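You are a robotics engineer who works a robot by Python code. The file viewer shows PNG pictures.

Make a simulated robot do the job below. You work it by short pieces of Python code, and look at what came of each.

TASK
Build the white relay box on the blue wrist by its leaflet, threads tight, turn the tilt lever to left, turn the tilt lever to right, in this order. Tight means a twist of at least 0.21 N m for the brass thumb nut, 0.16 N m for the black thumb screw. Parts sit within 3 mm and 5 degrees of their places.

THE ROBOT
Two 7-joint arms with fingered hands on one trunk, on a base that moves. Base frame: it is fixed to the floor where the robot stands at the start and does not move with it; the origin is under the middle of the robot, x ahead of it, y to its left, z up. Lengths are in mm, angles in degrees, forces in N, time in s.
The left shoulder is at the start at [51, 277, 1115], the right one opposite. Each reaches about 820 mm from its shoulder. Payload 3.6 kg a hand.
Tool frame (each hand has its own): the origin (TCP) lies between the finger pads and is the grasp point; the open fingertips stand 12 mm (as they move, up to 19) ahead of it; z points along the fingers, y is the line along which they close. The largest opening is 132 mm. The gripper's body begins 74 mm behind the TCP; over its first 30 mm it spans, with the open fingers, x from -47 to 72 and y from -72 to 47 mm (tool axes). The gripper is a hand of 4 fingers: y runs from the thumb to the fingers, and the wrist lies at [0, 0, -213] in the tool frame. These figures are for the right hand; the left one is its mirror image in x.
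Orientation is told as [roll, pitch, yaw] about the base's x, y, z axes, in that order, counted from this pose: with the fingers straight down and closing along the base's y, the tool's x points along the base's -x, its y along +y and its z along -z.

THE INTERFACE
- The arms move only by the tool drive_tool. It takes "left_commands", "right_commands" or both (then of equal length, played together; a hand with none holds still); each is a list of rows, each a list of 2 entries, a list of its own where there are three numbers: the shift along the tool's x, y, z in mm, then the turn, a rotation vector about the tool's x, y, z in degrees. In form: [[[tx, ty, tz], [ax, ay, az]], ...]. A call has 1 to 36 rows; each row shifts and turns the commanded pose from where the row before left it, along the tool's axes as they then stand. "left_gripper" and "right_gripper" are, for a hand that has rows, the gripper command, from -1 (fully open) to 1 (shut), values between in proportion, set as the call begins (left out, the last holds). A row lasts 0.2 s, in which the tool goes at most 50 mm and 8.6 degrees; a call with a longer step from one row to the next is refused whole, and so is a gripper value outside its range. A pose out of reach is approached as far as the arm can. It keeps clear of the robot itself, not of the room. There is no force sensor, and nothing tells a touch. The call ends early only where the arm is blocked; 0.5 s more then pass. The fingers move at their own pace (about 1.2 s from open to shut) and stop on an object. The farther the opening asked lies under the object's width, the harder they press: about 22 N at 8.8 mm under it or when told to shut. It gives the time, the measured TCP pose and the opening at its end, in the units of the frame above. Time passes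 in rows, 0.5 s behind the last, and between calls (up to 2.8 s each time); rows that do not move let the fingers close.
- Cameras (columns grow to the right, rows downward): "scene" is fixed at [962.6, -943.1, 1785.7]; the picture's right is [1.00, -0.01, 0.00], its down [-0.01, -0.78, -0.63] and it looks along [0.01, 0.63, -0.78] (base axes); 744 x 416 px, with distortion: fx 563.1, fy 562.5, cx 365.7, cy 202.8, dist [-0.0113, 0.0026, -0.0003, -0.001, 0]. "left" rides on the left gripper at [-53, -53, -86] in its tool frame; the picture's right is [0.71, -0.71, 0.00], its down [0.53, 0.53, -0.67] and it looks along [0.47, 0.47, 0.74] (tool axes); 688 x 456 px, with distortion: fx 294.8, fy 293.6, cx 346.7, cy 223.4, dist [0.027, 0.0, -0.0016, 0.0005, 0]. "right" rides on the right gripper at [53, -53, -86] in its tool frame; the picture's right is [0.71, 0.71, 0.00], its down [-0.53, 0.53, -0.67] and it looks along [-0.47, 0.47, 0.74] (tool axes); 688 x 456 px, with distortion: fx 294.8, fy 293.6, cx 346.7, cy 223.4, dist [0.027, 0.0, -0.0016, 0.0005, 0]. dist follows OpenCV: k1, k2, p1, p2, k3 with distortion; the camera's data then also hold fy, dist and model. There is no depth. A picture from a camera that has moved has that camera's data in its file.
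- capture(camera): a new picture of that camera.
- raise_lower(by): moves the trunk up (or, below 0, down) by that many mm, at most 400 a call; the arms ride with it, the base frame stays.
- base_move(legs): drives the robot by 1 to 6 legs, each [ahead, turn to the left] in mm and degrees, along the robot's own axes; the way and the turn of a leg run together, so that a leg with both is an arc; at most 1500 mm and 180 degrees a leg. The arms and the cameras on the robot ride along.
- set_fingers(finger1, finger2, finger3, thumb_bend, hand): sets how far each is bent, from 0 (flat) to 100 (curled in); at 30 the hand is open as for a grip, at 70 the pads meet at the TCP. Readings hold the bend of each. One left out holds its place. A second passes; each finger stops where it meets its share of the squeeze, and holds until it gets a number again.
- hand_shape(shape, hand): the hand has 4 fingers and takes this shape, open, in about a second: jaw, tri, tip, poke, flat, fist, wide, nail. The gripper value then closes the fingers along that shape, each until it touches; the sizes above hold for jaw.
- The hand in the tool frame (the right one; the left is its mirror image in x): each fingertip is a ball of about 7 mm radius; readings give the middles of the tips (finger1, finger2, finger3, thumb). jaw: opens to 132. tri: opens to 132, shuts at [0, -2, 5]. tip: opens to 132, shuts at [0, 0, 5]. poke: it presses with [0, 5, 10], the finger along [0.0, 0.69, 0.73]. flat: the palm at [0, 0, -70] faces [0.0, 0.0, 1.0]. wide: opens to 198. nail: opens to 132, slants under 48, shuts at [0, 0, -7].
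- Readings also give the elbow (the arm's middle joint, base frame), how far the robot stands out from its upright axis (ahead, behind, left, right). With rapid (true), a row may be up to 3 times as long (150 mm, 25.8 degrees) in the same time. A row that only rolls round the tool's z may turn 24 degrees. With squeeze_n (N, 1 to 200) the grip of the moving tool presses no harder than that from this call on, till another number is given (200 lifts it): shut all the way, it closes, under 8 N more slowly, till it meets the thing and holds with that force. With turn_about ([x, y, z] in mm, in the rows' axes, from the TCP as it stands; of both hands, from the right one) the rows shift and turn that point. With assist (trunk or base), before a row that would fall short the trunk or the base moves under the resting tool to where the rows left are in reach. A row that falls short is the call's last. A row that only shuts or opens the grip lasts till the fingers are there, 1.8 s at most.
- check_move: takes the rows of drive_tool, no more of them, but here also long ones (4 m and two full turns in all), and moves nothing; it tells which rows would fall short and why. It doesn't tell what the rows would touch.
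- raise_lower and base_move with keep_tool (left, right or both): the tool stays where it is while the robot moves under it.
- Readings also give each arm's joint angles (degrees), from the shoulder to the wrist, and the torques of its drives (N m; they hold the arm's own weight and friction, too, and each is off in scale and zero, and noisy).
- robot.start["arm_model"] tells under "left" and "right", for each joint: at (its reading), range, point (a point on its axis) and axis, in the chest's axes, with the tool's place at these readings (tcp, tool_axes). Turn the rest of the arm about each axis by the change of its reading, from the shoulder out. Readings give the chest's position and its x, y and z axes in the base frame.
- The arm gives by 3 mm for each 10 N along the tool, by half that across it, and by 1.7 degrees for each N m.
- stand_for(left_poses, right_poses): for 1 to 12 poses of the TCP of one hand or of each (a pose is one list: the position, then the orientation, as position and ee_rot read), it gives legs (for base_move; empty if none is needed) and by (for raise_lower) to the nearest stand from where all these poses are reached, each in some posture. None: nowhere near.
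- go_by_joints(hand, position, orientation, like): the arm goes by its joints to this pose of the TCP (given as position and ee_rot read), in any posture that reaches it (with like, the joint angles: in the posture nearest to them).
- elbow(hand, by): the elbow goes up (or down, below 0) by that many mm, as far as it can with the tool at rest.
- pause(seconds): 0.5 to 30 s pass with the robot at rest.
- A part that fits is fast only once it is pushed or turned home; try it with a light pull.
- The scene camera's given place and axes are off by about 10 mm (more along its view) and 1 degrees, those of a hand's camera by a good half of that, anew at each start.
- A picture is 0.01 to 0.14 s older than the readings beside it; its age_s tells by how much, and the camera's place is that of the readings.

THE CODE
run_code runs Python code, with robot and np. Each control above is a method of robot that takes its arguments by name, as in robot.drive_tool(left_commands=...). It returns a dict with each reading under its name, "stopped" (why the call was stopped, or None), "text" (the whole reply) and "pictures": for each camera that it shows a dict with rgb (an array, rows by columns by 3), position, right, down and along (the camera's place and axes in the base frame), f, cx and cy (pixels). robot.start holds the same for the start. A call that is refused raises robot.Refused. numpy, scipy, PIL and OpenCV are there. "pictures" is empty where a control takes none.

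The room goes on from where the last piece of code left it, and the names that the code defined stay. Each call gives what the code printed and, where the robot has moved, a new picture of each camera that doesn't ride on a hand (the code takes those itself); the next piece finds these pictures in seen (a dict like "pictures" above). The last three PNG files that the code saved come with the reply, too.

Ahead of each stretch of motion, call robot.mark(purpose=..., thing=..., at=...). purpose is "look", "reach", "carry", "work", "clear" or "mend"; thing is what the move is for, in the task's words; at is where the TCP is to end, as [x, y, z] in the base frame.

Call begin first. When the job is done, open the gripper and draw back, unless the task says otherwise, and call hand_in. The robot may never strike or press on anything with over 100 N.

Request:
begin()

```text
The code runs in /workdir/runs/start0.
time_s: 0.0
left_position: [459.0, 213.2, 1047.4]
left_ee_rot: [0.0, 0.1, 0.0]
left_finger_gap: 132.2
left_shape: jaw
left_bend: [30.0, 30.0, 30.0, 30.0]
left_fingertips: [[-73.9, 0.0, 4.9], [0.3, 72.4, 5.6], [73.1, 0.5, 4.0], [-0.1, -73.1, 4.6]]
left_joint angles: [86.6, 55.0, -50.7, 98.4, -80.8, 110.6, -25.9]
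left_joint torques: [11.58, 5.35, 8.02, 0.5, 0.16, 0.13, -0.1]
left_elbow: [317.4, 443.1, 1154.2]
right_position: [511.2, -179.2, 1007.9]
right_ee_rot: [0.1, 0.1, 0.1]
right_finger_gap: 132.2
right_shape: jaw
right_bend: [30.0, 30.0, 30.0, 30.0]
right_fingertips: [[71.8, 0.1, 4.5], [0.3, 71.6, 4.3], [-71.9, -0.2, 4.6], [-0.2, -73.3, 4.3]]
right_joint angles: [80.6, 40.4, -43.6, 85.0, 83.1, -115.2, -32.5]
right_joint torques: [14.06, 4.19, 4.84, 0.15, -0.11, -0.14, 0.09]
right_elbow: [343.2, -387.0, 1101.9]
trunk travel left (down, up): [-375.0, 301.0]
robot x, y, heading: [-2.3, 1.6, -0.2]
stands out: [591.0, 250.0, 514.0, 462.0]
chest position: [11.3, 0.6, 1097.4]
chest axes: [[0.9987, 0.0, -0.0504], [0.0, 1.0, 0.0], [0.0504, 0.0, 0.9987]]
at 0 s; pictures: scene
```

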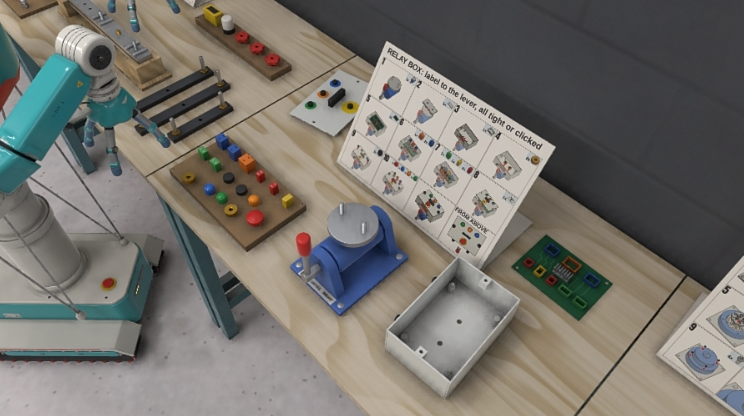

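```python
import numpy as np, cv2
from PIL import Image
print(robot.start.keys())
for k,v in robot.start.items():
    if k not in ('pictures','text'): print(k,v)
P={}
for c in ['scene','left','right']:
    r=robot.capture(camera=c)
    P[c]=r['pictures'][c]
    print(c,{k:v for k,v in P[c].items() if k!='rgb'})
im=P['scene']['rgb']
Image.fromarray(im).resize((744*2,416*2),Image.LANCZOS).save('scene.png')
Image.fromarray(P['left']['rgb']).save('l.png')
Image.fromarray(P['right']['rgb']).save('r.png')
```

```text
dict_keys(['stopped', 'text', 'time_s', 'left_position', 'left_ee_rot', 'left_finger_gap', 'left_shape', 'left_bend', 'left_fingertips', 'left_joint angles', 'left_joint torques', 'left_elbow', 'right_position', 'right_ee_rot', 'right_finger_gap', 'right_shape', 'right_bend', 'right_fingertips', 'right_joint angles', 'right_joint torques', 'right_elbow', 'trunk travel left (down, up)', 'robot x, y, heading', 'stands out', 'chest position', 'chest axes', 'pictures', 'arm_model'])
stopped None
time_s 0.0
left_position [459.0, 213.2, 1047.4]
left_ee_rot [0.0, 0.1, 0.0]
left_finger_gap 132.2
left_shape jaw
left_bend [30.0, 30.0, 30.0, 30.0]
left_fingertips [[-73.9, 0.0, 4.9], [0.3, 72.4, 5.6], [73.1, 0.5, 4.0], [-0.1, -73.1, 4.6]]
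left_joint angles [86.6, 55.0, -50.7, 98.4, -80.8, 110.6, -25.9]
left_joint torques [11.58, 5.35, 8.02, 0.5, 0.16, 0.13, -0.1]
left_elbow [317.4, 443.1, 1154.2]
right_position [511.2, -179.2, 1007.9]
right_ee_rot [0.1, 0.1, 0.1]
right_finger_gap 132.2
right_shape jaw
right_bend [30.0, 30.0, 30.0, 30.0]
right_fingertips [[71.8, 0.1, 4.5], [0.3, 71.6, 4.3], [-71.9, -0.2, 4.6], [-0.2, -73.3, 4.3]]
right_joint angles [80.6, 40.4, -43.6, 85.0, 83.1, -115.2, -32.5]
right_joint torques [14.06, 4.19, 4.84, 0.15, -0.11, -0.14, 0.09]
right_elbow [343.2, -387.0, 1101.9]
trunk travel left (down, up) [-375.0, 301.0]
robot x, y, heading [-2.3, 1.6, -0.2]
stands out [591.0, 250.0, 514.0, 462.0]
chest position [11.3, 0.6, 1097.4]
chest axes [[0.9987, 0.0, -0.0504], [0.0, 1.0, 0.0], [0.0504, 0.0, 0.9987]]
arm_model {'left': {'at': [86.59, 54.96, -50.69, 98.38, -80.78, 110.65, -25.87], 'range': [[-66.0, 170.0], [-23.0, 147.0], [-147.0, 147.0], [2.0, 144.0], [-164.0, 164.0], [-115.0, 115.0], [-172.0, 172.0]], 'point': [[18.8, 214.6, 1.5], [38.8, 277.0, 19.5], [112.6, 333.1, 32.4], [299.8, 441.7, 73.8], [360.7, 378.1, 113.8], [437.1, 213.2, 186.8], [439.8, 213.2, 131.9]], 'axis': [[0.0003, -0.9553, -0.2955], [0.0585, -0.295, 0.9537], [-0.7889, -0.5991, -0.1369], [0.3423, -0.2433, -0.9076], [-0.3899, 0.842, -0.3728], [0.8987, 0.4363, 0.0454], [-0.0505, 0.0, 0.9987]], 'slides': [False, False, False, False, False, False, False], 'tcp': [447.8, 213.2, -25.8], 'tool_axes': [[-0.9987, 0.0, -0.0505], [0.0, 1.0, 0.0], [0.0505, 0.0, -0.9987]]}, 'right': {'at': [80.6, 40.41, -43.58, 85.0, 83.05, -115.21, -32.49], 'range': [[-66.0, 170.0], [-23.0, 147.0], [-147.0, 147.0], [2.0, 144.0], [-164.0, 164.0], [-115.0, 115.0], [-172.0, 172.0]], 'point': [[18.8, -214.6, 1.5], [38.6, -277.7, 17.5], [123.4, -317.1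, 15.1], [332.7, -385.6, 22.7], [400.8, -329.5, 62.2], [491.6, -179.9, 150.2], [494.3, -180.0, 95.3]], 'axis': [[-0.0003, -0.9553, 0.2955], [-0.1623, -0.2915, -0.9427], [0.9067, -0.421, -0.0259], [-0.1701, -0.4212, 0.8909], [0.4635, 0.7636, 0.4495], [0.8426, -0.5368, 0.0429], [0.0505, -0.0005, -0.9987]], 'slides': [False, False, False, False, False, False, False], 'tcp': [502.3, -180.1, -62.4], 'tool_axes': [[-0.9987, -0.0004, -0.0505], [-0.0004, 1.0, -0.0006], [0.0505, -0.0005, -0.9987]]}}
scene {'position': array([ 962.6, -943.1, 1785.7]), 'right': array([ 1.    , -0.0083,  0.    ]), 'down': array([-0.0064, -0.78  , -0.6257]), 'along': array([ 0.0052,  0.6257, -0.7801]), 'f': 563.1, 'cx': 365.7, 'cy': 202.8, 'fy': 562.5, 'dist': array([-0.0113,  0.0026, -0.0003, -0.001 ,  0.    ]), 'model': 'radial', 'age_s': 0.088}
left {'position': array([ 510.7,  161.2, 1132.1]), 'right': array([-0.707 , -0.7073,  0.0014]), 'down': array([-0.5254,  0.5264,  0.6685]), 'along': array([-0.4736,  0.4719, -0.7437]), 'f': 294.8, 'cx': 346.7, 'cy': 223.4, 'fy': 293.6, 'dist': array([ 0.027 ,  0.    , -0.0016,  0.0005,  0.    ]), 'model': 'radial', 'age_s': 0.105}
right {'position': array([ 459. , -234.5, 1095.2]), 'right': array([-7.069e-01,  7.074e-01,  1.000e-04]), 'down': array([0.5268, 0.5263, 0.6675]), 'along': array([ 0.4721,  0.4719, -0.7446]), 'f': 294.8, 'cx': 346.7, 'cy': 223.4, 'fy': 293.6, 'dist': array([ 0.027 ,  0.    , -0.0016,  0.0005,  0.    ]), 'model': 'radial', 'age_s': 0.103}
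at 0 s; pictures: scene.png, l.png, r.png
```

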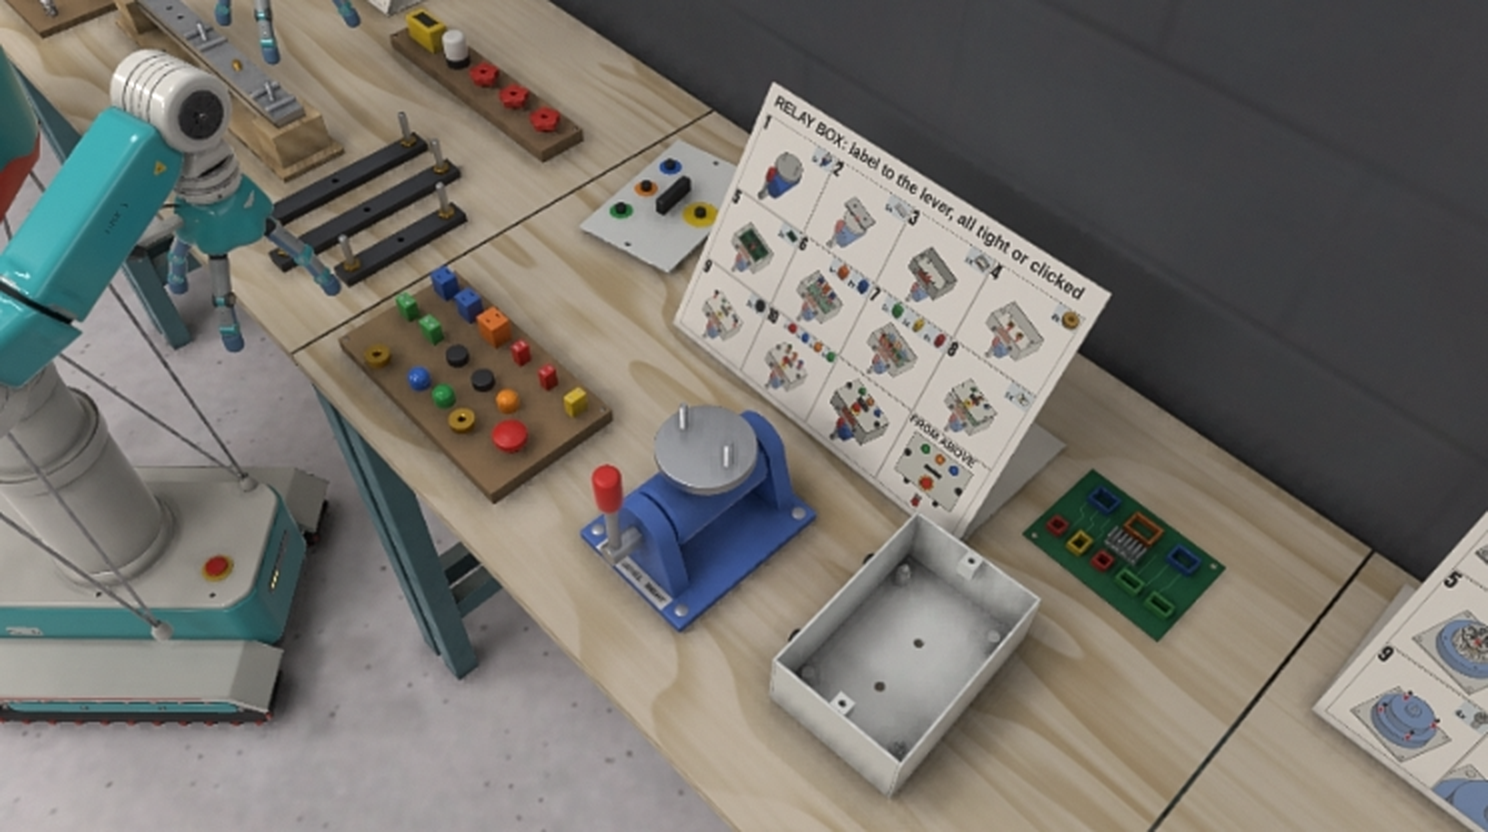

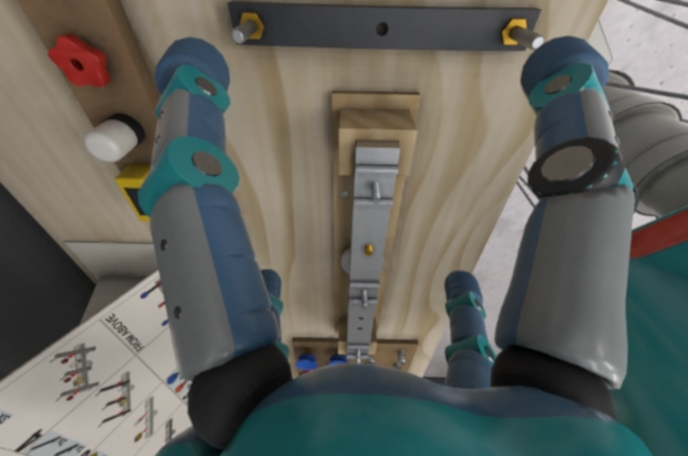

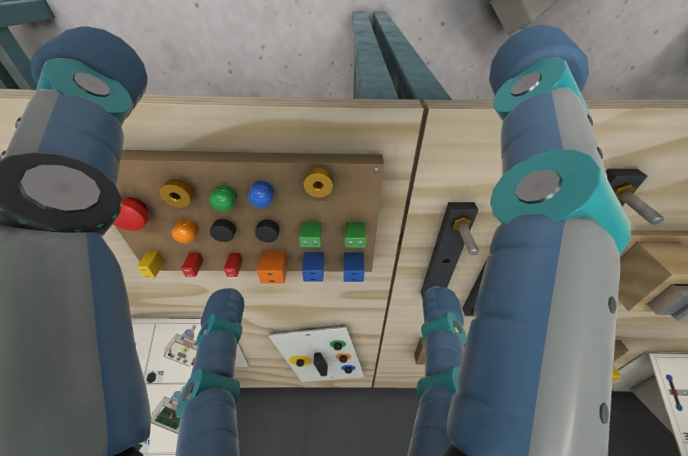

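```python
ims=[robot.capture(camera='scene')['pictures']['scene']['rgb'].astype(float) for i in range(12)]
sc=np.mean(ims,0)
print(np.std(ims,0).mean())
src=np.float32([[774,84],[1110,293],[958,543],[674,322]])/2-0.25
W,H=1600,1200
M=cv2.getPerspectiveTransform(src,np.float32([[0,0],[W,0],[W,H],[0,H]]))
out=cv2.warpPerspective(sc.astype(np.float32),M,(W,H),flags=cv2.INTER_CUBIC)
Image.fromarray(out.clip(0,255).astype(np.uint8)).save('leaf.png')
def crop(im,box,s,name):
    x0,y0,x1,y1=box
    a=Image.fromarray(np.asarray(im).clip(0,255).astype(np.uint8)).crop(box).resize((int((x1-x0)*s),int((y1-y0)*s)),Image.BICUBIC)
    a.save(name); return a
crop(sc,(270,180,630,410),4,'c1.png')
crop(sc,(150,50,390,270),5,'c2.png')
```

```text
0.7423292080701781
at 0 s; pictures: leaf.png, c1.png, c2.png
```

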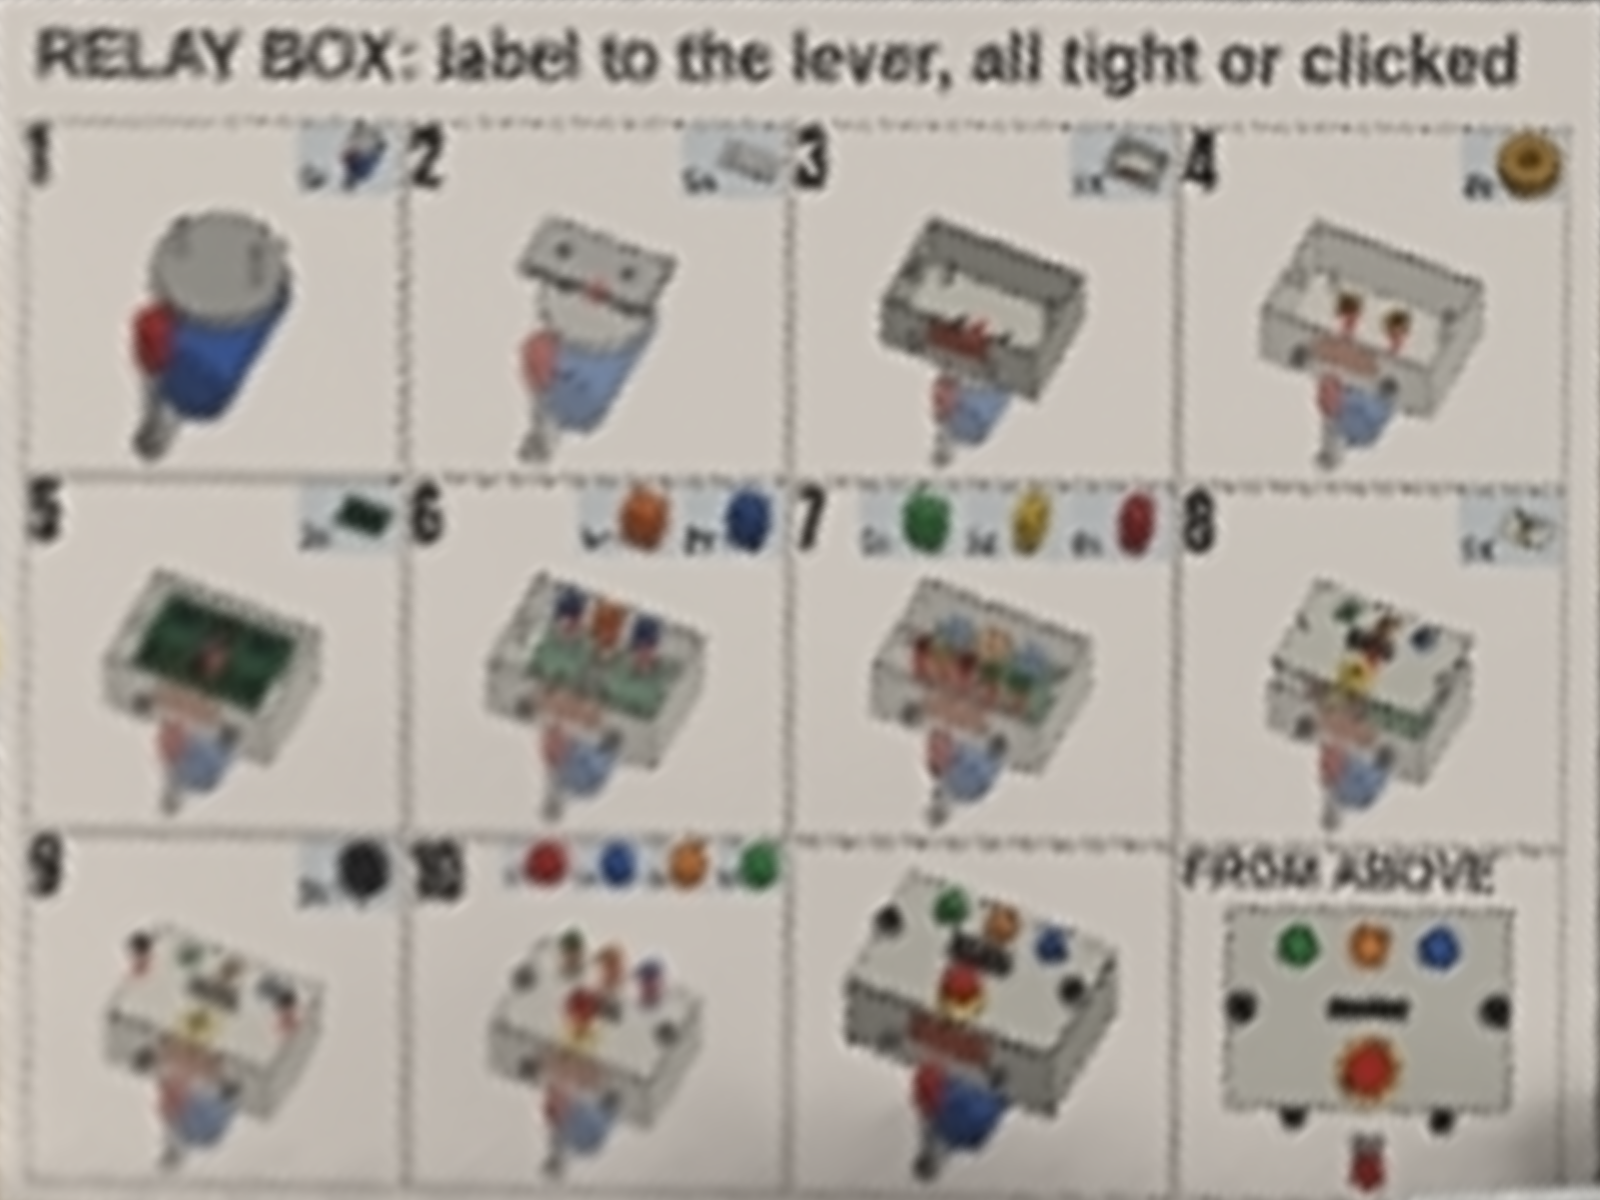

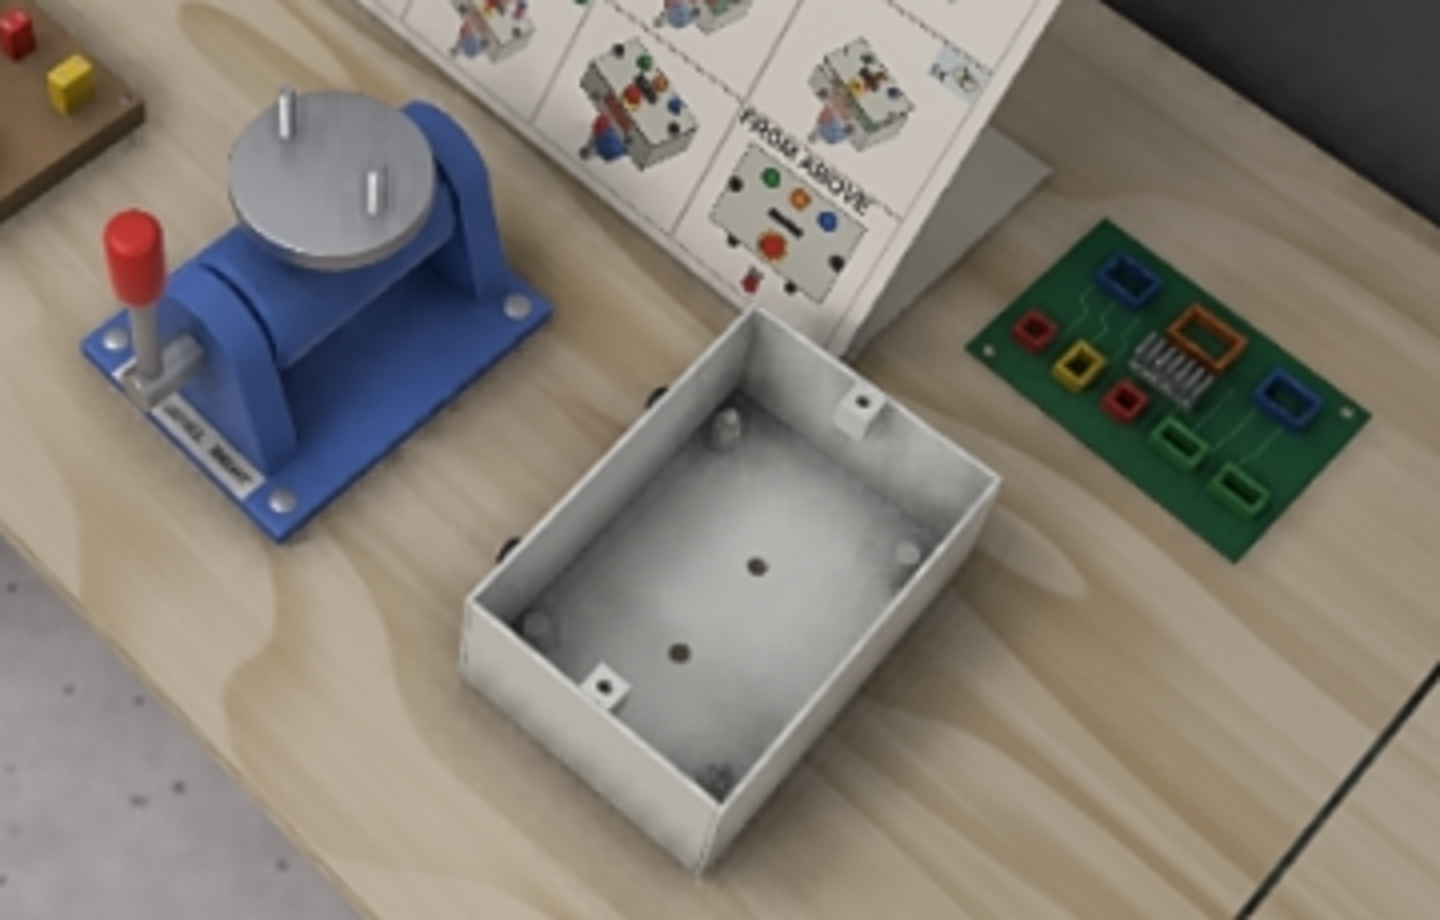

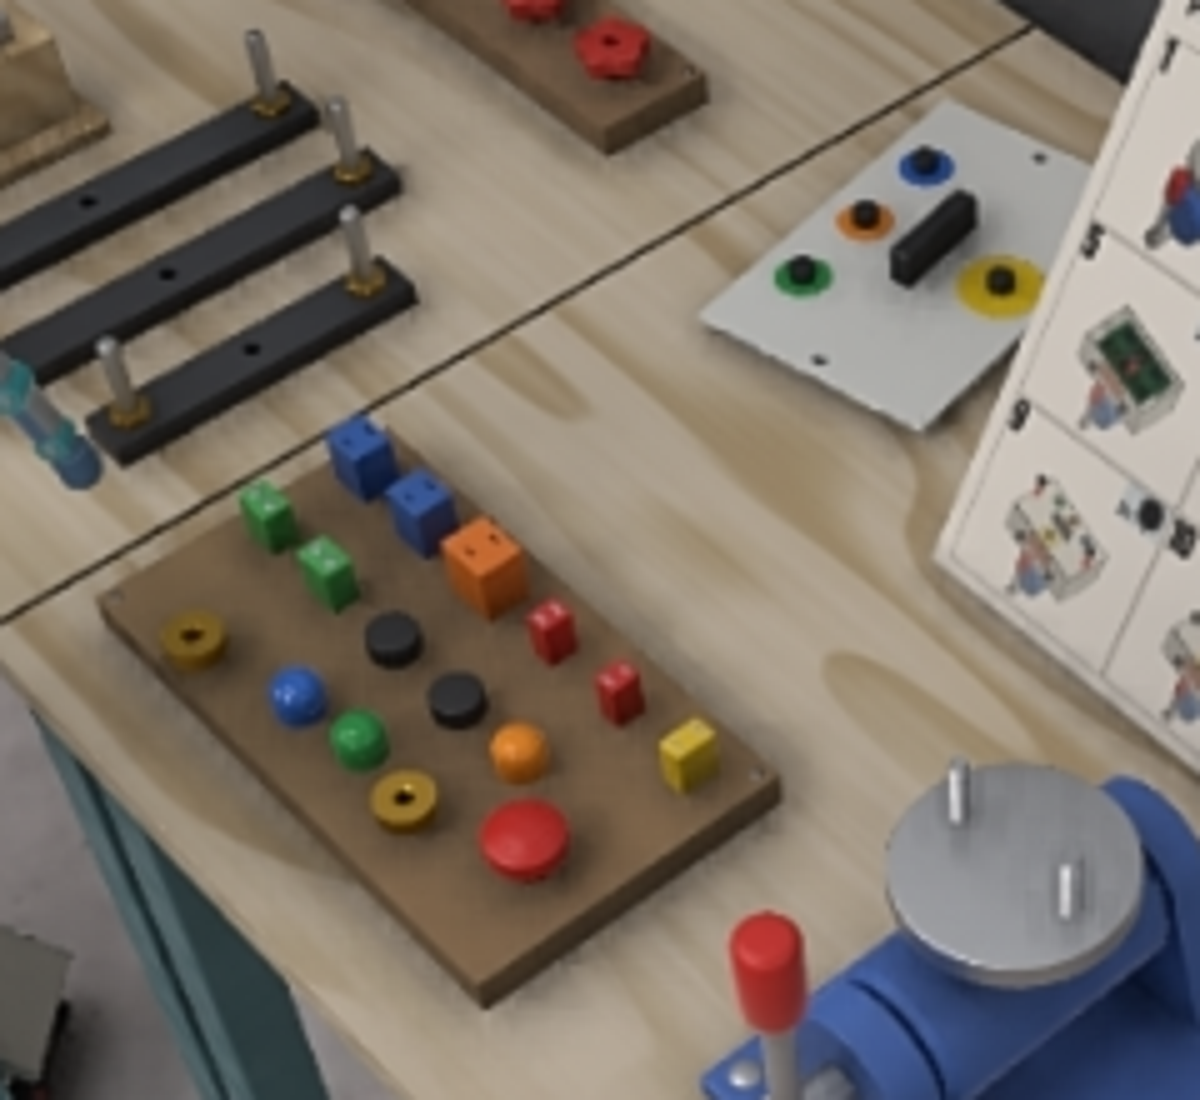

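```python
from scipy.spatial.transform import Rotation as Rot
from scipy.optimize import least_squares
def Kof(p): return np.array([[p['f'],0,p['cx']],[0,p['fy'],p['cy']],[0,0,1.]])
def Rc(p):
    R=np.array([p['right'],p['down'],p['along']],float).T
    U,_,Vt=np.linalg.svd(R); return U@Vt
def ray(p,uv):
    n=cv2.undistortPoints(np.array([[uv]],float),Kof(p),np.array(p['dist'],float))[0,0]
    d=Rc(p)@np.array([n[0],n[1],1.]); return np.array(p['position'],float),d/np.linalg.norm(d)
def onz(p,uv,z):
    o,d=ray(p,uv); return o+d*(z-o[2])/d[2]
def proj(p,X):
    X=np.atleast_2d(np.array(X,float)); Y=(X-p['position'])@Rc(p)
    return cv2.projectPoints(Y,np.zeros(3),np.zeros(3),Kof(p),np.array(p['dist'],float))[0][:,0]
def tri(obs):
    A=np.zeros((3,3));b=np.zeros(3);rs=[]
    for p,uv in obs:
        o,d=ray(p,uv);M=np.eye(3)-np.outer(d,d);A+=M;b+=M@o;rs.append((o,M))
    X=np.linalg.solve(A,b); return X,[round(float(np.linalg.norm(M@(X-o))),1) for o,M in rs]
np.set_printoptions(precision=1,suppress=True,linewidth=160)
S=P['scene'];Rr=P['right']
def c2(x,y): return (150+(x+.5)/5-.5,50+(y+.5)/5-.5)
def c1(x,y): return (270+(x+.5)/4-.5,180+(y+.5)/4-.5)
for n,a,b in [('nutA',c2(192,635),(318,184)),('nutB',c2(403,797),(175,195)),('blue',c2(297,695),(261,194)),('traycorner',c2(97,598),(383,155)),('lidcorner',c2(700,317),(345,326)),('lidgreen',c2(803,265),(338,346)),('orange top',c2(482,542),(272,274))]:
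    print(n,*tri([(S,a),(Rr,b)]))
crop(Rr['rgb'],(100,130,420,400),4,'r.png')
crop(sc,(440,130,744,416),4,'c1.png')
```

```text
nutA [ 585.9 -142.6  875.3] [4.3, 4.3]
nutB [ 688.9 -228.8  873.7] [2.7, 2.7]
blue [ 635.  -171.8  870.4] [3.7, 3.7]
traycorner [ 532.5 -112.1  860.3] [8.5, 8.5]
lidcorner [785.2  90.3 845. ] [3.9, 3.9]
lidgreen [834.5 121.3 851.5] [3.4, 3.4]
orange top [ 708.3 -102.2  887.7] [5.2, 5.2]
at 0 s; pictures: r.png, c1.png
```

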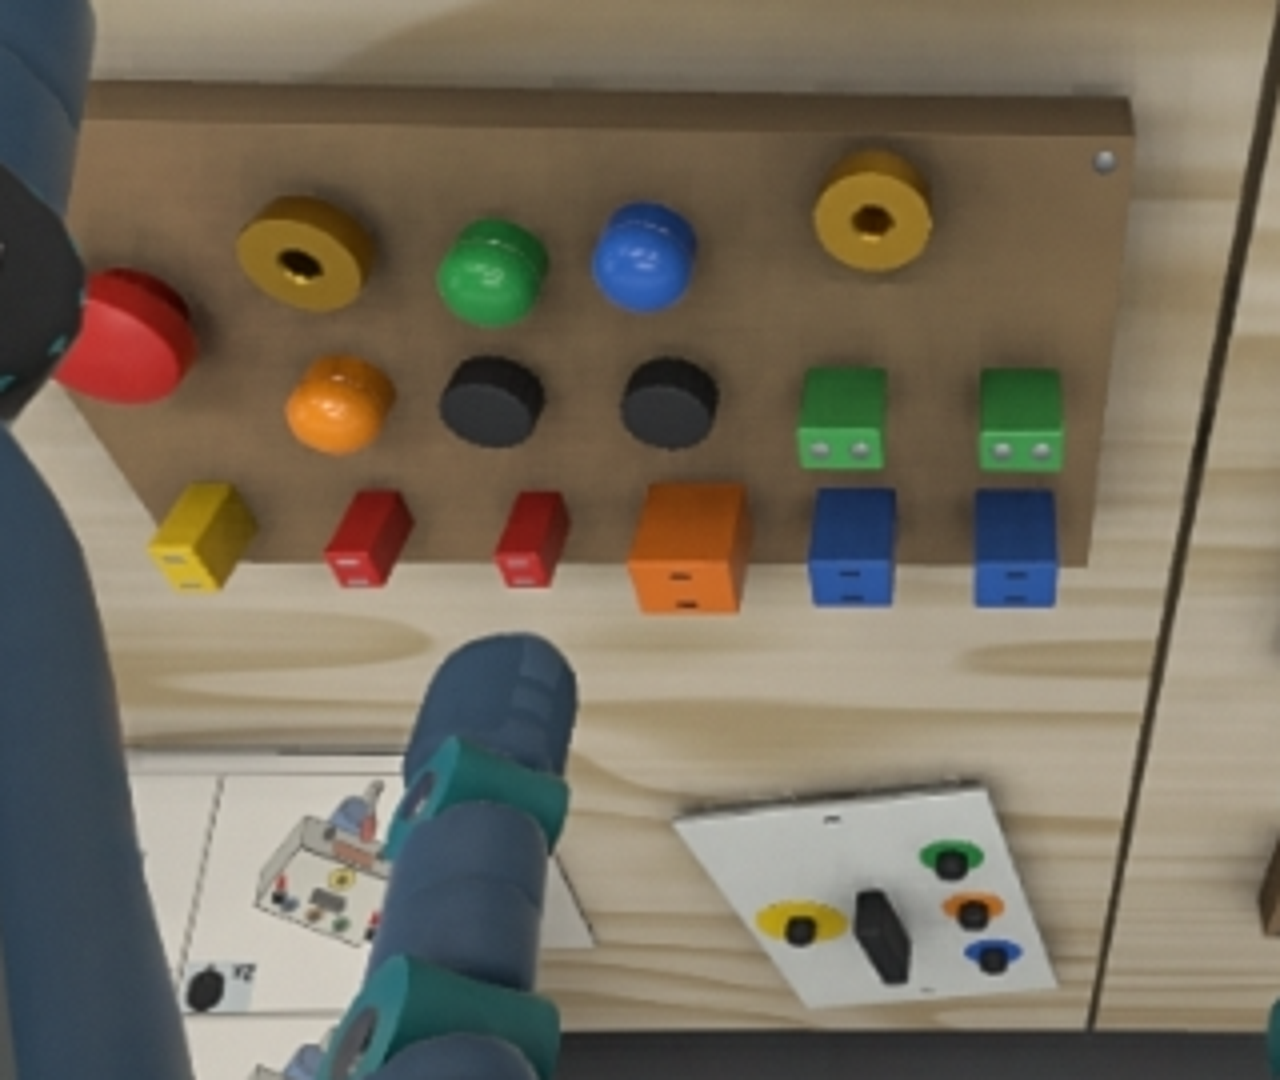

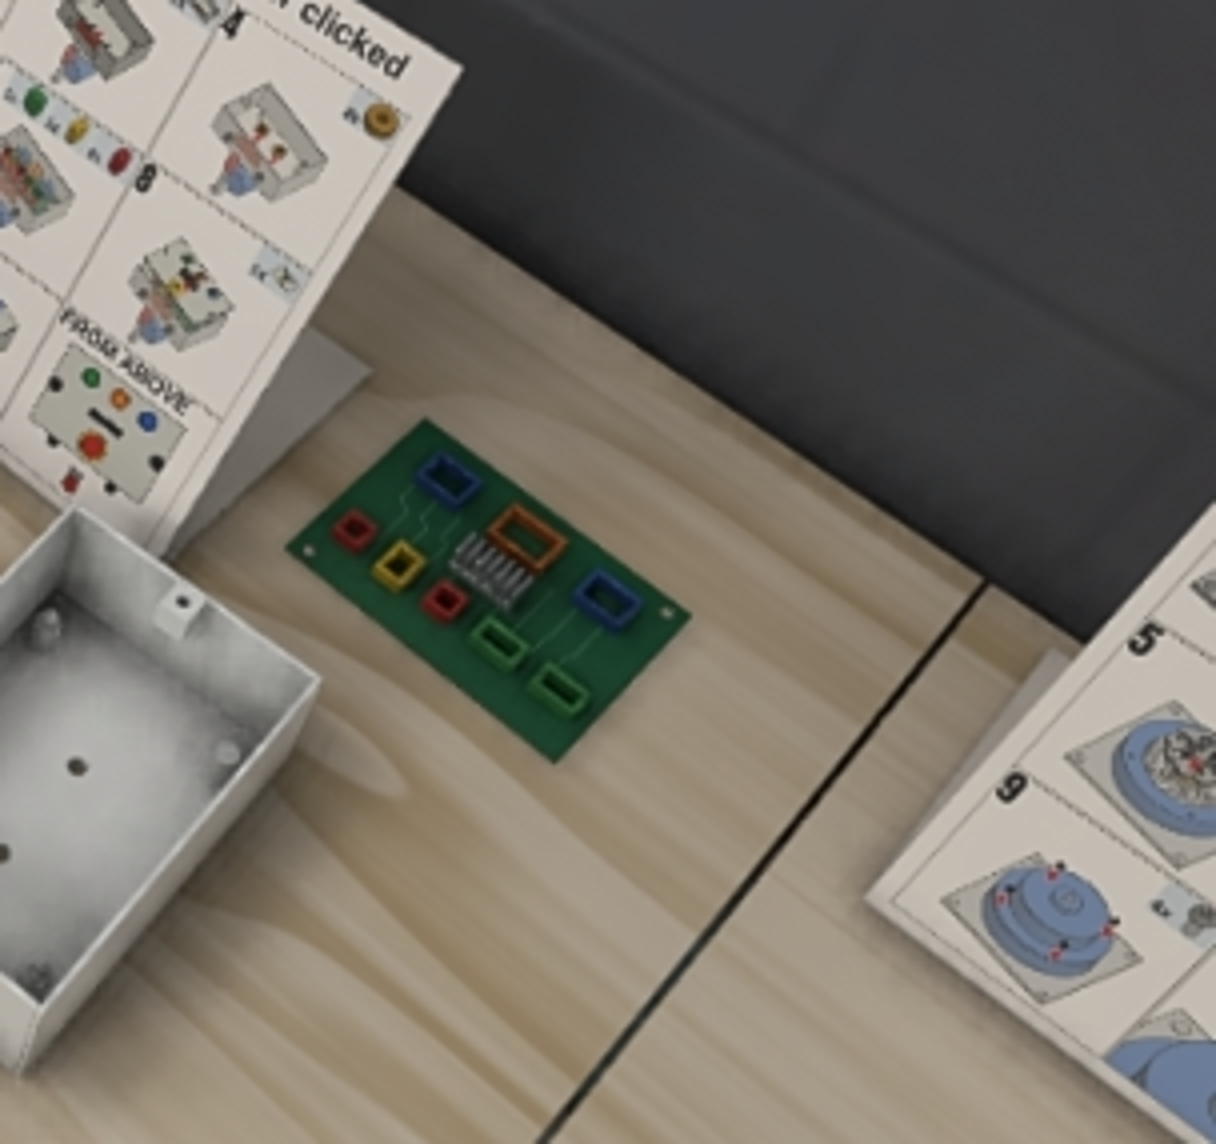

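```python
ZT=842
for n,uv in [('edgeL',(147,176)),('edgeR',(363,415)),('wallL',(356,55)),('wallR',(686,276)),('seamRb',(575,415))]:
    print(n,onz(S,uv,ZT))
def topview(p,img,z,org,ang,ur,vr,s):
    a=np.radians(ang); ev=np.array([np.cos(a),np.sin(a),0]); eu=np.array([np.sin(a),-np.cos(a),0])
    us=np.arange(ur[0],ur[1],1/s); vs=np.arange(vr[1],vr[0],-1/s)
    U,V=np.meshgrid(us,vs)
    X=np.array([org[0],org[1],z])+U[...,None]*eu+V[...,None]*ev
    uv=proj(p,X.reshape(-1,3)).reshape(*U.shape,2).astype(np.float32)
    return cv2.remap(np.asarray(img,np.float32),uv[...,0],uv[...,1],cv2.INTER_CUBIC).clip(0,255).astype(np.uint8)
fl=onz(S,c1(332,175),ZT+130); print(fl)
t=topview(S,sc,ZT,(930,-330),45,(-750,750),(-400,500),1)
for k in range(0,1500,100): cv2.line(t,(k+50,0),(k+50,900),(255,0,255),1)
for k in range(0,900,100): cv2.line(t,(0,k),(1500,k),(255,0,255),1)
Image.fromarray(t).save('top.png')
```

```text
edgeL [ 480.8 -105.3  842. ]
edgeR [ 960.8 -635.9  842. ]
wallL [946.8 330.7 842. ]
wallR [1593.5 -375.   842. ]
seamRb [1311.7 -639.6  842. ]
[ 944.1 -337.8  972. ]
at 0 s; pictures: top.png
```

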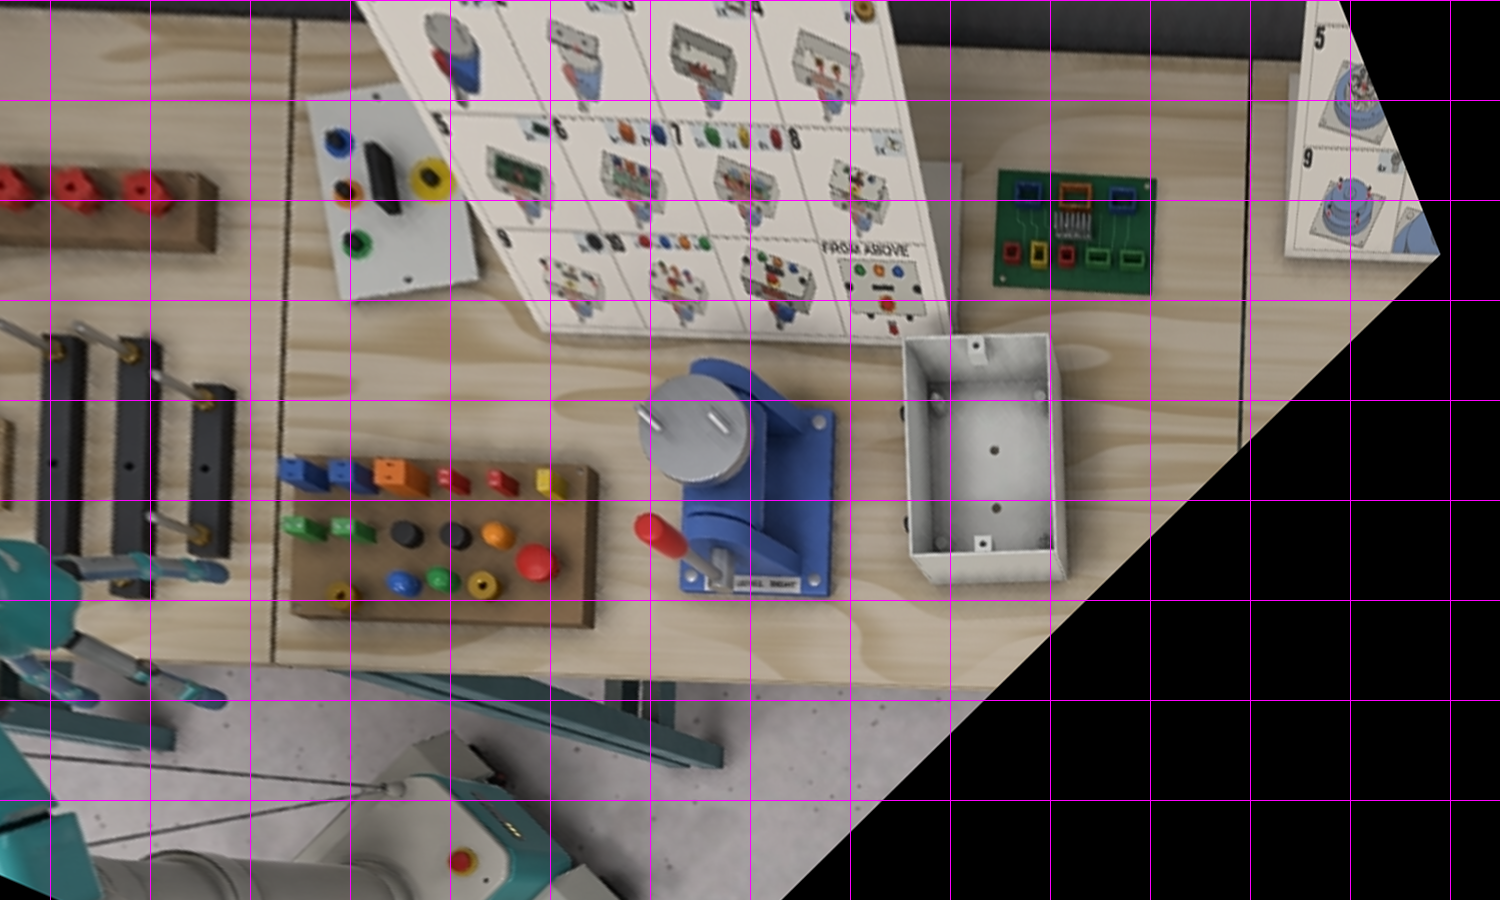

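```python
ANG=42.1
def setframe(org,ang):
    global ORG,EU,EV,ANG
    ANG=ang;a=np.radians(ang); ORG=np.array([org[0],org[1],0.]); EV=np.array([np.cos(a),np.sin(a),0]); EU=np.array([np.sin(a),-np.cos(a),0])
setframe((940,-338),42.1)
def B(X):
    X=np.array(X,float);d=X-ORG; return np.stack([d@EU,d@EV,X[...,2]],-1)
def Wd(b):
    b=np.array(b,float); return ORG+b[...,0:1]*EU+b[...,1:2]*EV+b[...,2:3]*np.array([0,0,1.])
for n,uv,z in [('leg',(232,338),0),('leg2',(90,174),0),('edge',(147,176),ZT),('basefrontR',(140,340),60),('basefrontL',(160,240),60),('lid handle',(337,96),ZT+20),('pcb',(561,271),ZT+15),('box',(454,330),ZT),('plateFL',(291,267),ZT+8),('plateFR',(340,314),ZT+8),('plateBR',(408,258),ZT+8),('leafBL',(337,162),ZT),('leafBR',(480,272),ZT)]:
    X=onz(S,uv,z);print(n,X,B(X))
print(B([0,0,0]))
def pose(b,yaw=0): return list(Wd(b))+[0,0,ANG+yaw]
for nm,L,Rp in [('core',[pose((-420,20,900)),pose((-200,-80,880)),pose((0,0,1000)),pose((0,0,1150))],[pose((240,20,900)),pose((0,0,1000)),pose((0,0,1150))]),
  ('all',[pose((-420,20,900)),pose((-370,300,870)),pose((0,0,1000)),pose((0,0,1150))],[pose((240,20,900)),pose((315,275,860)),pose((0,0,1000)),pose((0,0,1150))])]:
    r=robot.stand_for(left_poses=L,right_poses=Rp); print(nm,r['text'])
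t=topview(S,sc,0,(940,-338),42.1,(-1500,500),(-1100,500),0.6)
Image.fromarray(t).save('top.png')
```

```text
leg [513.8 -98.9   0. ] [-463.1 -155.9    0. ]
leg2 [-194.2  655.6    0. ] [-1497.6  -175.5     0. ]
edge [ 480.8 -105.3  842. ] [-480.5 -184.7  842. ]
basefrontR [ 227.1 -132.3   60. ] [-630.6 -391.    60. ]
basefrontL [204.9 269.1  60. ] [-943.2 -138.4   60. ]
lid handle [900.4 138.4 862. ] [-380.  290.  862.]
pcb [1344.6 -370.3  857. ] [295.3 278.5 857. ]
box [1127.3 -484.7  842. ] [234.4  40.6 842. ]
plateFL [ 821.7 -352.2  850. ] [-68.8 -97.3 850. ]
plateFR [ 919.4 -454.7  850. ] [ 72.8 -93.5 850. ]
plateBR [1051.3 -333.2  850. ] [ 71.   85.8 850. ]
leafBL [904.4 -66.2 842. ] [-225.5  155.8  842. ]
leafBR [1191.2 -361.9  842. ] [186.1 170.4 842. ]
[-881.  -470.9    0. ]
core legs: [[0.0, -32.0], [707.5, 0.0], [0.0, 47.0]]
by: 200.0
all legs: None
by: None
at 0 s; pictures: scene, top.png
```

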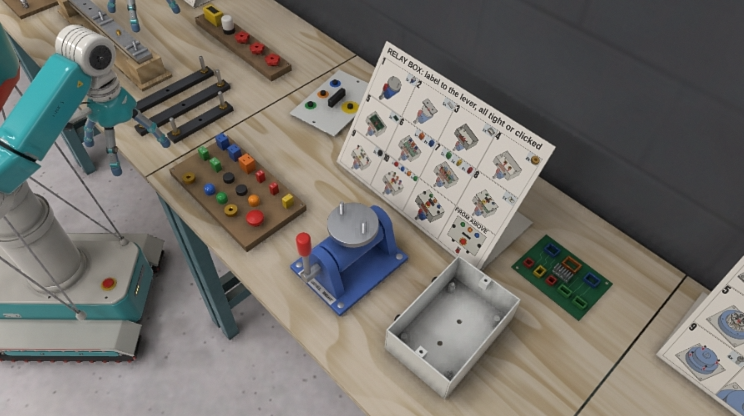

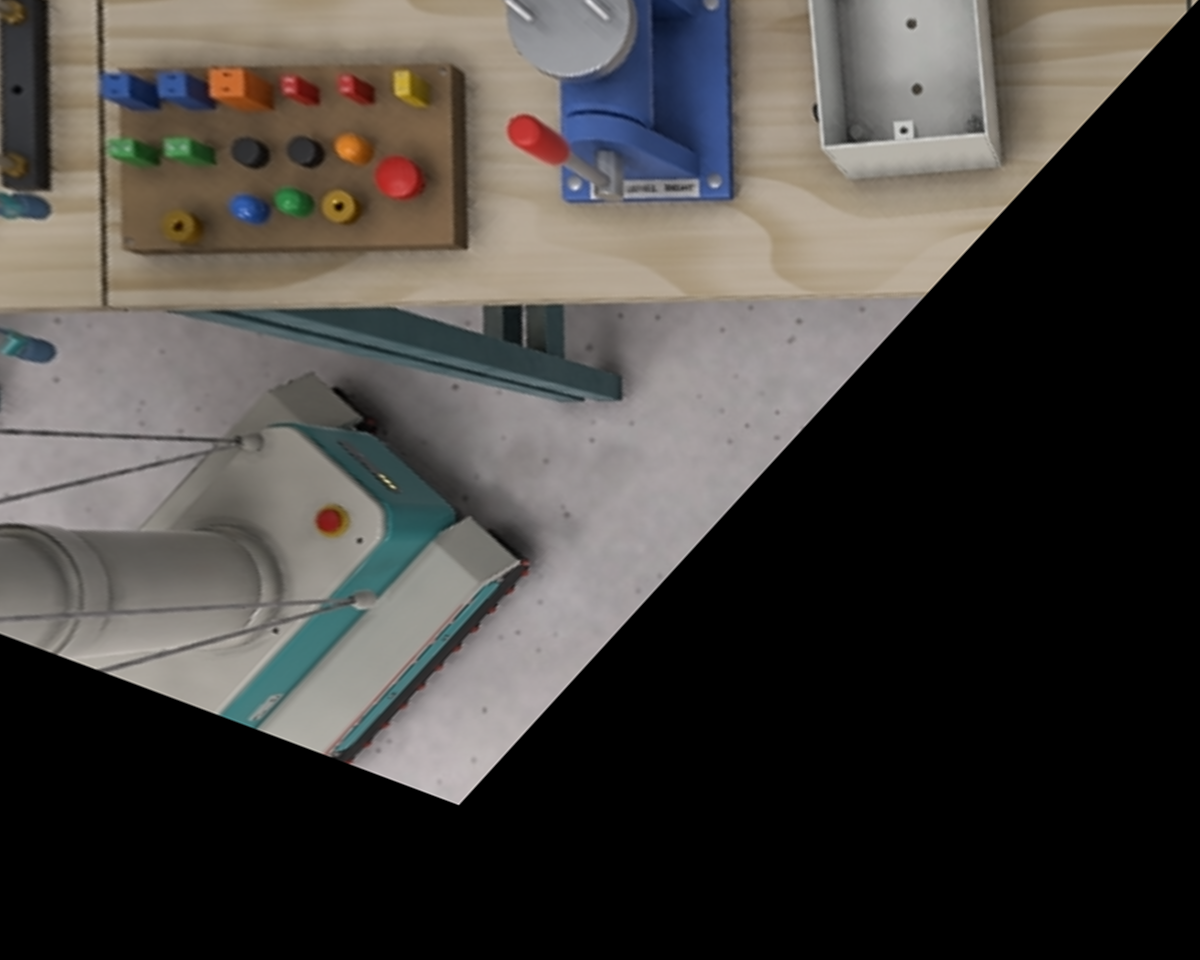

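```python
AM=robot.start['arm_model']
R0=np.diag([-1.,1,-1])
def Rrpy(rpy): return Rot.from_euler('xyz',rpy,degrees=True).as_matrix()@R0
def rpyR(R): return Rot.from_matrix(R@R0.T).as_euler('xyz',degrees=True)
def rv(v): return cv2.Rodrigues(np.array(v,float))[0]
def fk(h,q):
    m=AM[h];R=np.eye(3);t=np.zeros(3);pts=[];ax=[]
    for i in range(7):
        p=np.array(m['point'][i]);a=np.array(m['axis'][i]);a=a/np.linalg.norm(a)
        pts.append(R@p+t);ax.append(R@a)
        Ri=rv(a*np.radians(q[i]-m['at'][i]));ti=p-Ri@p
        t=R@ti+t;R=R@Ri
    return R@np.array(m['tcp'])+t,R@np.array(m['tool_axes']).T,np.array(pts),np.array(ax)
def ik(h,p,R,q0,margin=2):
    rg=np.array(AM[h]['range']);lo=rg[:,0]+margin;hi=rg[:,1]-margin;q=np.clip(np.array(q0,float),lo,hi)
    for it in range(80):
        x,Rx,pts,ax=fk(h,q);e=np.r_[p-x,200*Rot.from_matrix(R@Rx.T).as_rotvec()]
        if np.linalg.norm(e)<0.3:break
        J=np.r_[np.cross(ax,x-pts).T,200*ax.T]
        free=np.ones(7,bool)
        for k in range(3):
            Jf=J*free;dq=np.degrees(Jf.T@np.linalg.solve(Jf@Jf.T+100*np.eye(6),e))
            bad=((q<=lo)&(dq<0))|((q>=hi)&(dq>0))
            if not bad.any():break
            free&=~bad
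        q=np.clip(q+dq*min(1,15/max(1e-9,abs(dq).max())),lo,hi)
    return q,np.linalg.norm(e)
def test(h,b,yaw,su,sv,dz,tilt=0):
    C=np.array(robot.start['chest axes']).T;c=np.array([13,0,1097+dz])
    p=np.array([b[1]-sv,-(b[0]-su),b[2]]);R=rv([0,-np.radians(tilt),0])@Rrpy([0,0,yaw])
    return ik(h,C.T@(p-c),C.T@R,AM[h]['at'])
for dz in (100,200,280):
  for sv in (-400,):
    print('dz',dz,'sv',sv)
    for h,b,tl in [('left',(-420,20,890),0),('left',(-200,-100,880),0),('left',(-420,-110,880),0),('left',(0,0,1000),0),('left',(0,0,1140),0),('left',(-380,290,865),25),('right',(235,20,900),0),('right',(0,0,1000),0),('right',(0,0,1140),0),('right',(295,278,860),25)]:
        q,e=test(h,b,0,0,sv,dz,tl);print(h,b,q.round(),round(e,1))
for nm,kw in [('pcb',dict(right_poses=[pose((295,278,857))])),('lid',dict(left_poses=[pose((-380,290,862))]))]:
    r=robot.stand_for(**kw);print(nm,r['text'])
    if r.get('legs'):
        x=np.zeros(3);hd=0
        for d,t in r['legs']:
            x+=d*np.array([np.cos(np.radians(hd)),np.sin(np.radians(hd)),0]);hd+=t
        print(B(x),hd-ANG)
```

```text
dz 100 sv -400
left (-420, 20, 890) [ 45.  78. -54. 105. -99.  78. -54.] 0.0
left (-200, -100, 880) [  54.   55.  -68.  134. -114.   90.   -2.] 0.0
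left (-420, -110, 880) [  29.   97.  -54.  131. -103.   63.  -42.] 0.0
left (0, 0, 1000) [ 85.  23. -66.  96. -96.  97.  -1.] 0.0
left (0, 0, 1140) [ 99.  25. -57.  91. -82. 106.  -2.] 0.0
left (-380, 290, 865) [  64.   41.  -57.   44. -112.   56.  -75.] 0.3
right (235, 20, 900) [ 50.  51. -50. 112.  69. -97. -28.] 0.0
right (0, 0, 1000) [  76.   18.  -56.   96.   75. -107.   -3.] 0.0
right (0, 0, 1140) [  94.   22.  -51.   91.   93. -112.   -1.] 0.0
right (295, 278, 860) [ 61.  36. -51.  55.  54. -62. -61.] 0.1
dz 200 sv -400
left (-420, 20, 890) [  40.   70.  -60.   96. -107.   68.  -55.] 0.2
left (-200, -100, 880) [  45.   50.  -75.  123. -128.   82.   -8.] 0.0
left (-420, -110, 880) [  25.   84.  -61.  120. -117.   59.  -41.] 0.3
left (0, 0, 1000) [  75.   20.  -73.   93. -106.   90.   -4.] 0.1
left (0, 0, 1140) [ 88.  24. -63.  96. -91.  99.  -1.] 0.0
left (-380, 290, 865) [  65.   22.  -68.    4.  -88.   41. -101.] 13.5
right (235, 20, 900) [ 43.  46. -56. 102.  59. -87. -32.] 0.0
right (0, 0, 1000) [ 67.  16. -63.  93.  65. -99.  -7.] 0.0
right (0, 0, 1140) [  80.   18.  -53.   96.   80. -110.   -2.] 0.0
right (295, 278, 860) [ 60.  23. -53.  30.  56. -47. -72.] 0.1
dz 280 sv -400
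left (-420, 20, 890) [  37.   61.  -64.   83. -111.   61.  -59.] 0.0
left (-200, -100, 880) [  39.   45.  -79.  110. -136.   74.  -12.] 0.3
left (-420, -110, 880) [  23.   73.  -66.  107. -124.   53.  -43.] 0.0
left (0, 0, 1000) [  68.   16.  -77.   86. -114.   83.   -8.] 0.0
left (0, 0, 1140) [  81.   22.  -69.   96. -100.   94.   -2.] 0.1
left (-380, 290, 865) [  56.   19.  -74.    6.  -81.   32. -102.] 68.5
right (235, 20, 900) [ 39.  41. -60.  91.  53. -78. -37.] 0.0
right (0, 0, 1000) [ 60.  14. -68.  86.  58. -91. -12.] 0.2
right (0, 0, 1140) [  73.   17.  -59.   95.   71. -104.   -5.] 0.0
right (295, 278, 860) [ 61.  21. -95.  23.  91. -27. -69.] 34.3
pcb legs: [[0.0, -37.9], [855.1, 0.0], [0.0, 97.9]]
by: 0.0
[ -38.9 -322.4    0. ] 17.900000000000006
lid legs: [[0.0, -39.8], [585.8, 0.0], [0.0, 39.8]]
by: 0.0
[-301.  -388.3    0. ] -42.1
at 0 s; pictures: scene
```

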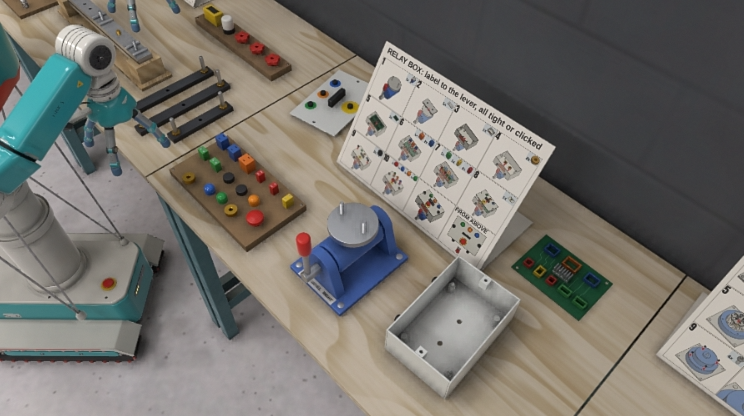

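```python
ST={}
def upd(r):
    global ST
    for k,v in r.items():
        if k not in('pictures',): ST[k]=v
    if r.get('stopped'): print('STOPPED',r['stopped'])
    return r
upd(robot.start)
robot.mark(purpose='reach',thing='white relay box',at=list(Wd((170,150,1158))))
r=upd(robot.raise_lower(by=150)); print(r['text'])
r=upd(robot.base_move(legs=[[0,-52.9],[687,0],[284,95]])); print(r['text'])
IM={}
def cap(c,name=None):
    r=robot.capture(camera=c); upd(r); p=dict(r['pictures'][c]); p['cam']=c
    if c!='scene':
        p['tcp']=np.array(r[c+'_position'] if c+'_position' in r else ST[c+'_position']);p['rot']=np.array(ST[c+'_ee_rot']);p['q']=np.array(ST[c+'_joint angles']);p['tips']=np.array(ST[c+'_fingertips'])
    if name: IM[name]=p
    return p
def show(p,name,s=2,box=None,flip=False):
    im=p['rgb'] if isinstance(p,dict) else p
    if box is None: box=(0,0,im.shape[1],im.shape[0])
    a=crop(im,box,s,name)
    if flip: a.rotate(180).save(name)
show(cap('left','L1'),'l.png',flip=False);show(cap('right','R1'),'r.png',flip=True)
```

```text
time_s: 2.4
left_position: [459.3, 213.0, 1195.3]
left_ee_rot: [0.0, 0.2, 0.0]
left_finger_gap: 132.2
left_shape: jaw
left_bend: [30.0, 30.0, 30.0, 30.0]
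left_fingertips: [[-73.9, 0.0, 4.9], [0.3, 72.4, 5.6], [73.1, 0.5, 4.0], [-0.1, -73.1, 4.6]]
left_joint angles: [84.5, 53.4, -51.7, 96.0, -81.8, 110.3, -27.6]
left_joint torques: [12.91, 5.11, 8.28, 0.22, 0.22, 0.14, -0.15]
left_elbow: [307.3, 439.1, 1308.3]
right_position: [510.6, -179.8, 1156.7]
right_ee_rot: [0.0, 0.2, 0.1]
right_finger_gap: 132.2
right_shape: jaw
right_bend: [30.0, 30.0, 30.0, 30.0]
right_fingertips: [[71.8, 0.1, 4.5], [0.3, 71.6, 4.3], [-71.9, -0.2, 4.6], [-0.2, -73.3, 4.3]]
right_joint angles: [78.6, 38.6, -43.9, 82.1, 81.6, -114.9, -34.6]
right_joint torques: [15.77, 5.7, 5.53, 0.6, 0.05, -0.06, 0.19]
right_elbow: [334.4, -381.3, 1252.6]
trunk travel left (down, up): [-525.0, 151.0]
robot x, y, heading: [-2.3, 1.6, -0.2]
stands out: [592.0, 250.0, 510.0, 457.0]
chest position: [3.2, -0.2, 1248.1]
chest axes: [[1.0, 0.0, -0.0079], [0.0, 1.0, 0.0], [0.0079, 0.0, 1.0]]
time_s: 13.3
left_position: [923.1, -166.5, 1198.8]
left_ee_rot: [0.1, 0.2, 39.2]
left_finger_gap: 132.2
left_shape: jaw
left_bend: [30.0, 30.0, 30.0, 30.0]
left_fingertips: [[-73.9, 0.0, 4.9], [0.3, 72.4, 5.6], [73.1, 0.5, 4.0], [-0.1, -73.1, 4.6]]
left_joint angles: [84.6, 53.6, -51.5, 96.1, -81.6, 110.4, -27.7]
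left_joint torques: [12.1, 6.49, 7.25, 0.28, 0.09, 0.2, -0.13]
left_elbow: [663.5, -89.0, 1309.1]
right_position: [1212.2, -437.2, 1159.6]
right_ee_rot: [0.0, 0.0, 39.3]
right_finger_gap: 132.2
right_shape: jaw
right_bend: [30.0, 30.0, 30.0, 30.0]
right_fingertips: [[71.8, 0.1, 4.5], [0.3, 71.6, 4.3], [-71.9, -0.2, 4.6], [-0.2, -73.3, 4.3]]
right_joint angles: [78.8, 38.5, -43.8, 82.0, 81.7, -115.1, -34.4]
right_joint torques: [14.06, 2.79, 4.8, 0.88, 0.01, 0.03, 0.03]
right_elbow: [1205.6, -701.5, 1255.1]
trunk travel left (down, up): [-526.0, 150.0]
robot x, y, heading: [704.4, -620.5, 39.3]
stands out: [591.0, 258.0, 510.0, 458.0]
chest position: [704.7, -621.2, 1248.5]
chest axes: [[0.7743, 0.6328, -0.007], [-0.6328, 0.7743, 0.0011], [0.0061, 0.0036, 1.0]]
cut short: leg 3
at 13 s; pictures: scene, l.png, r.png
```

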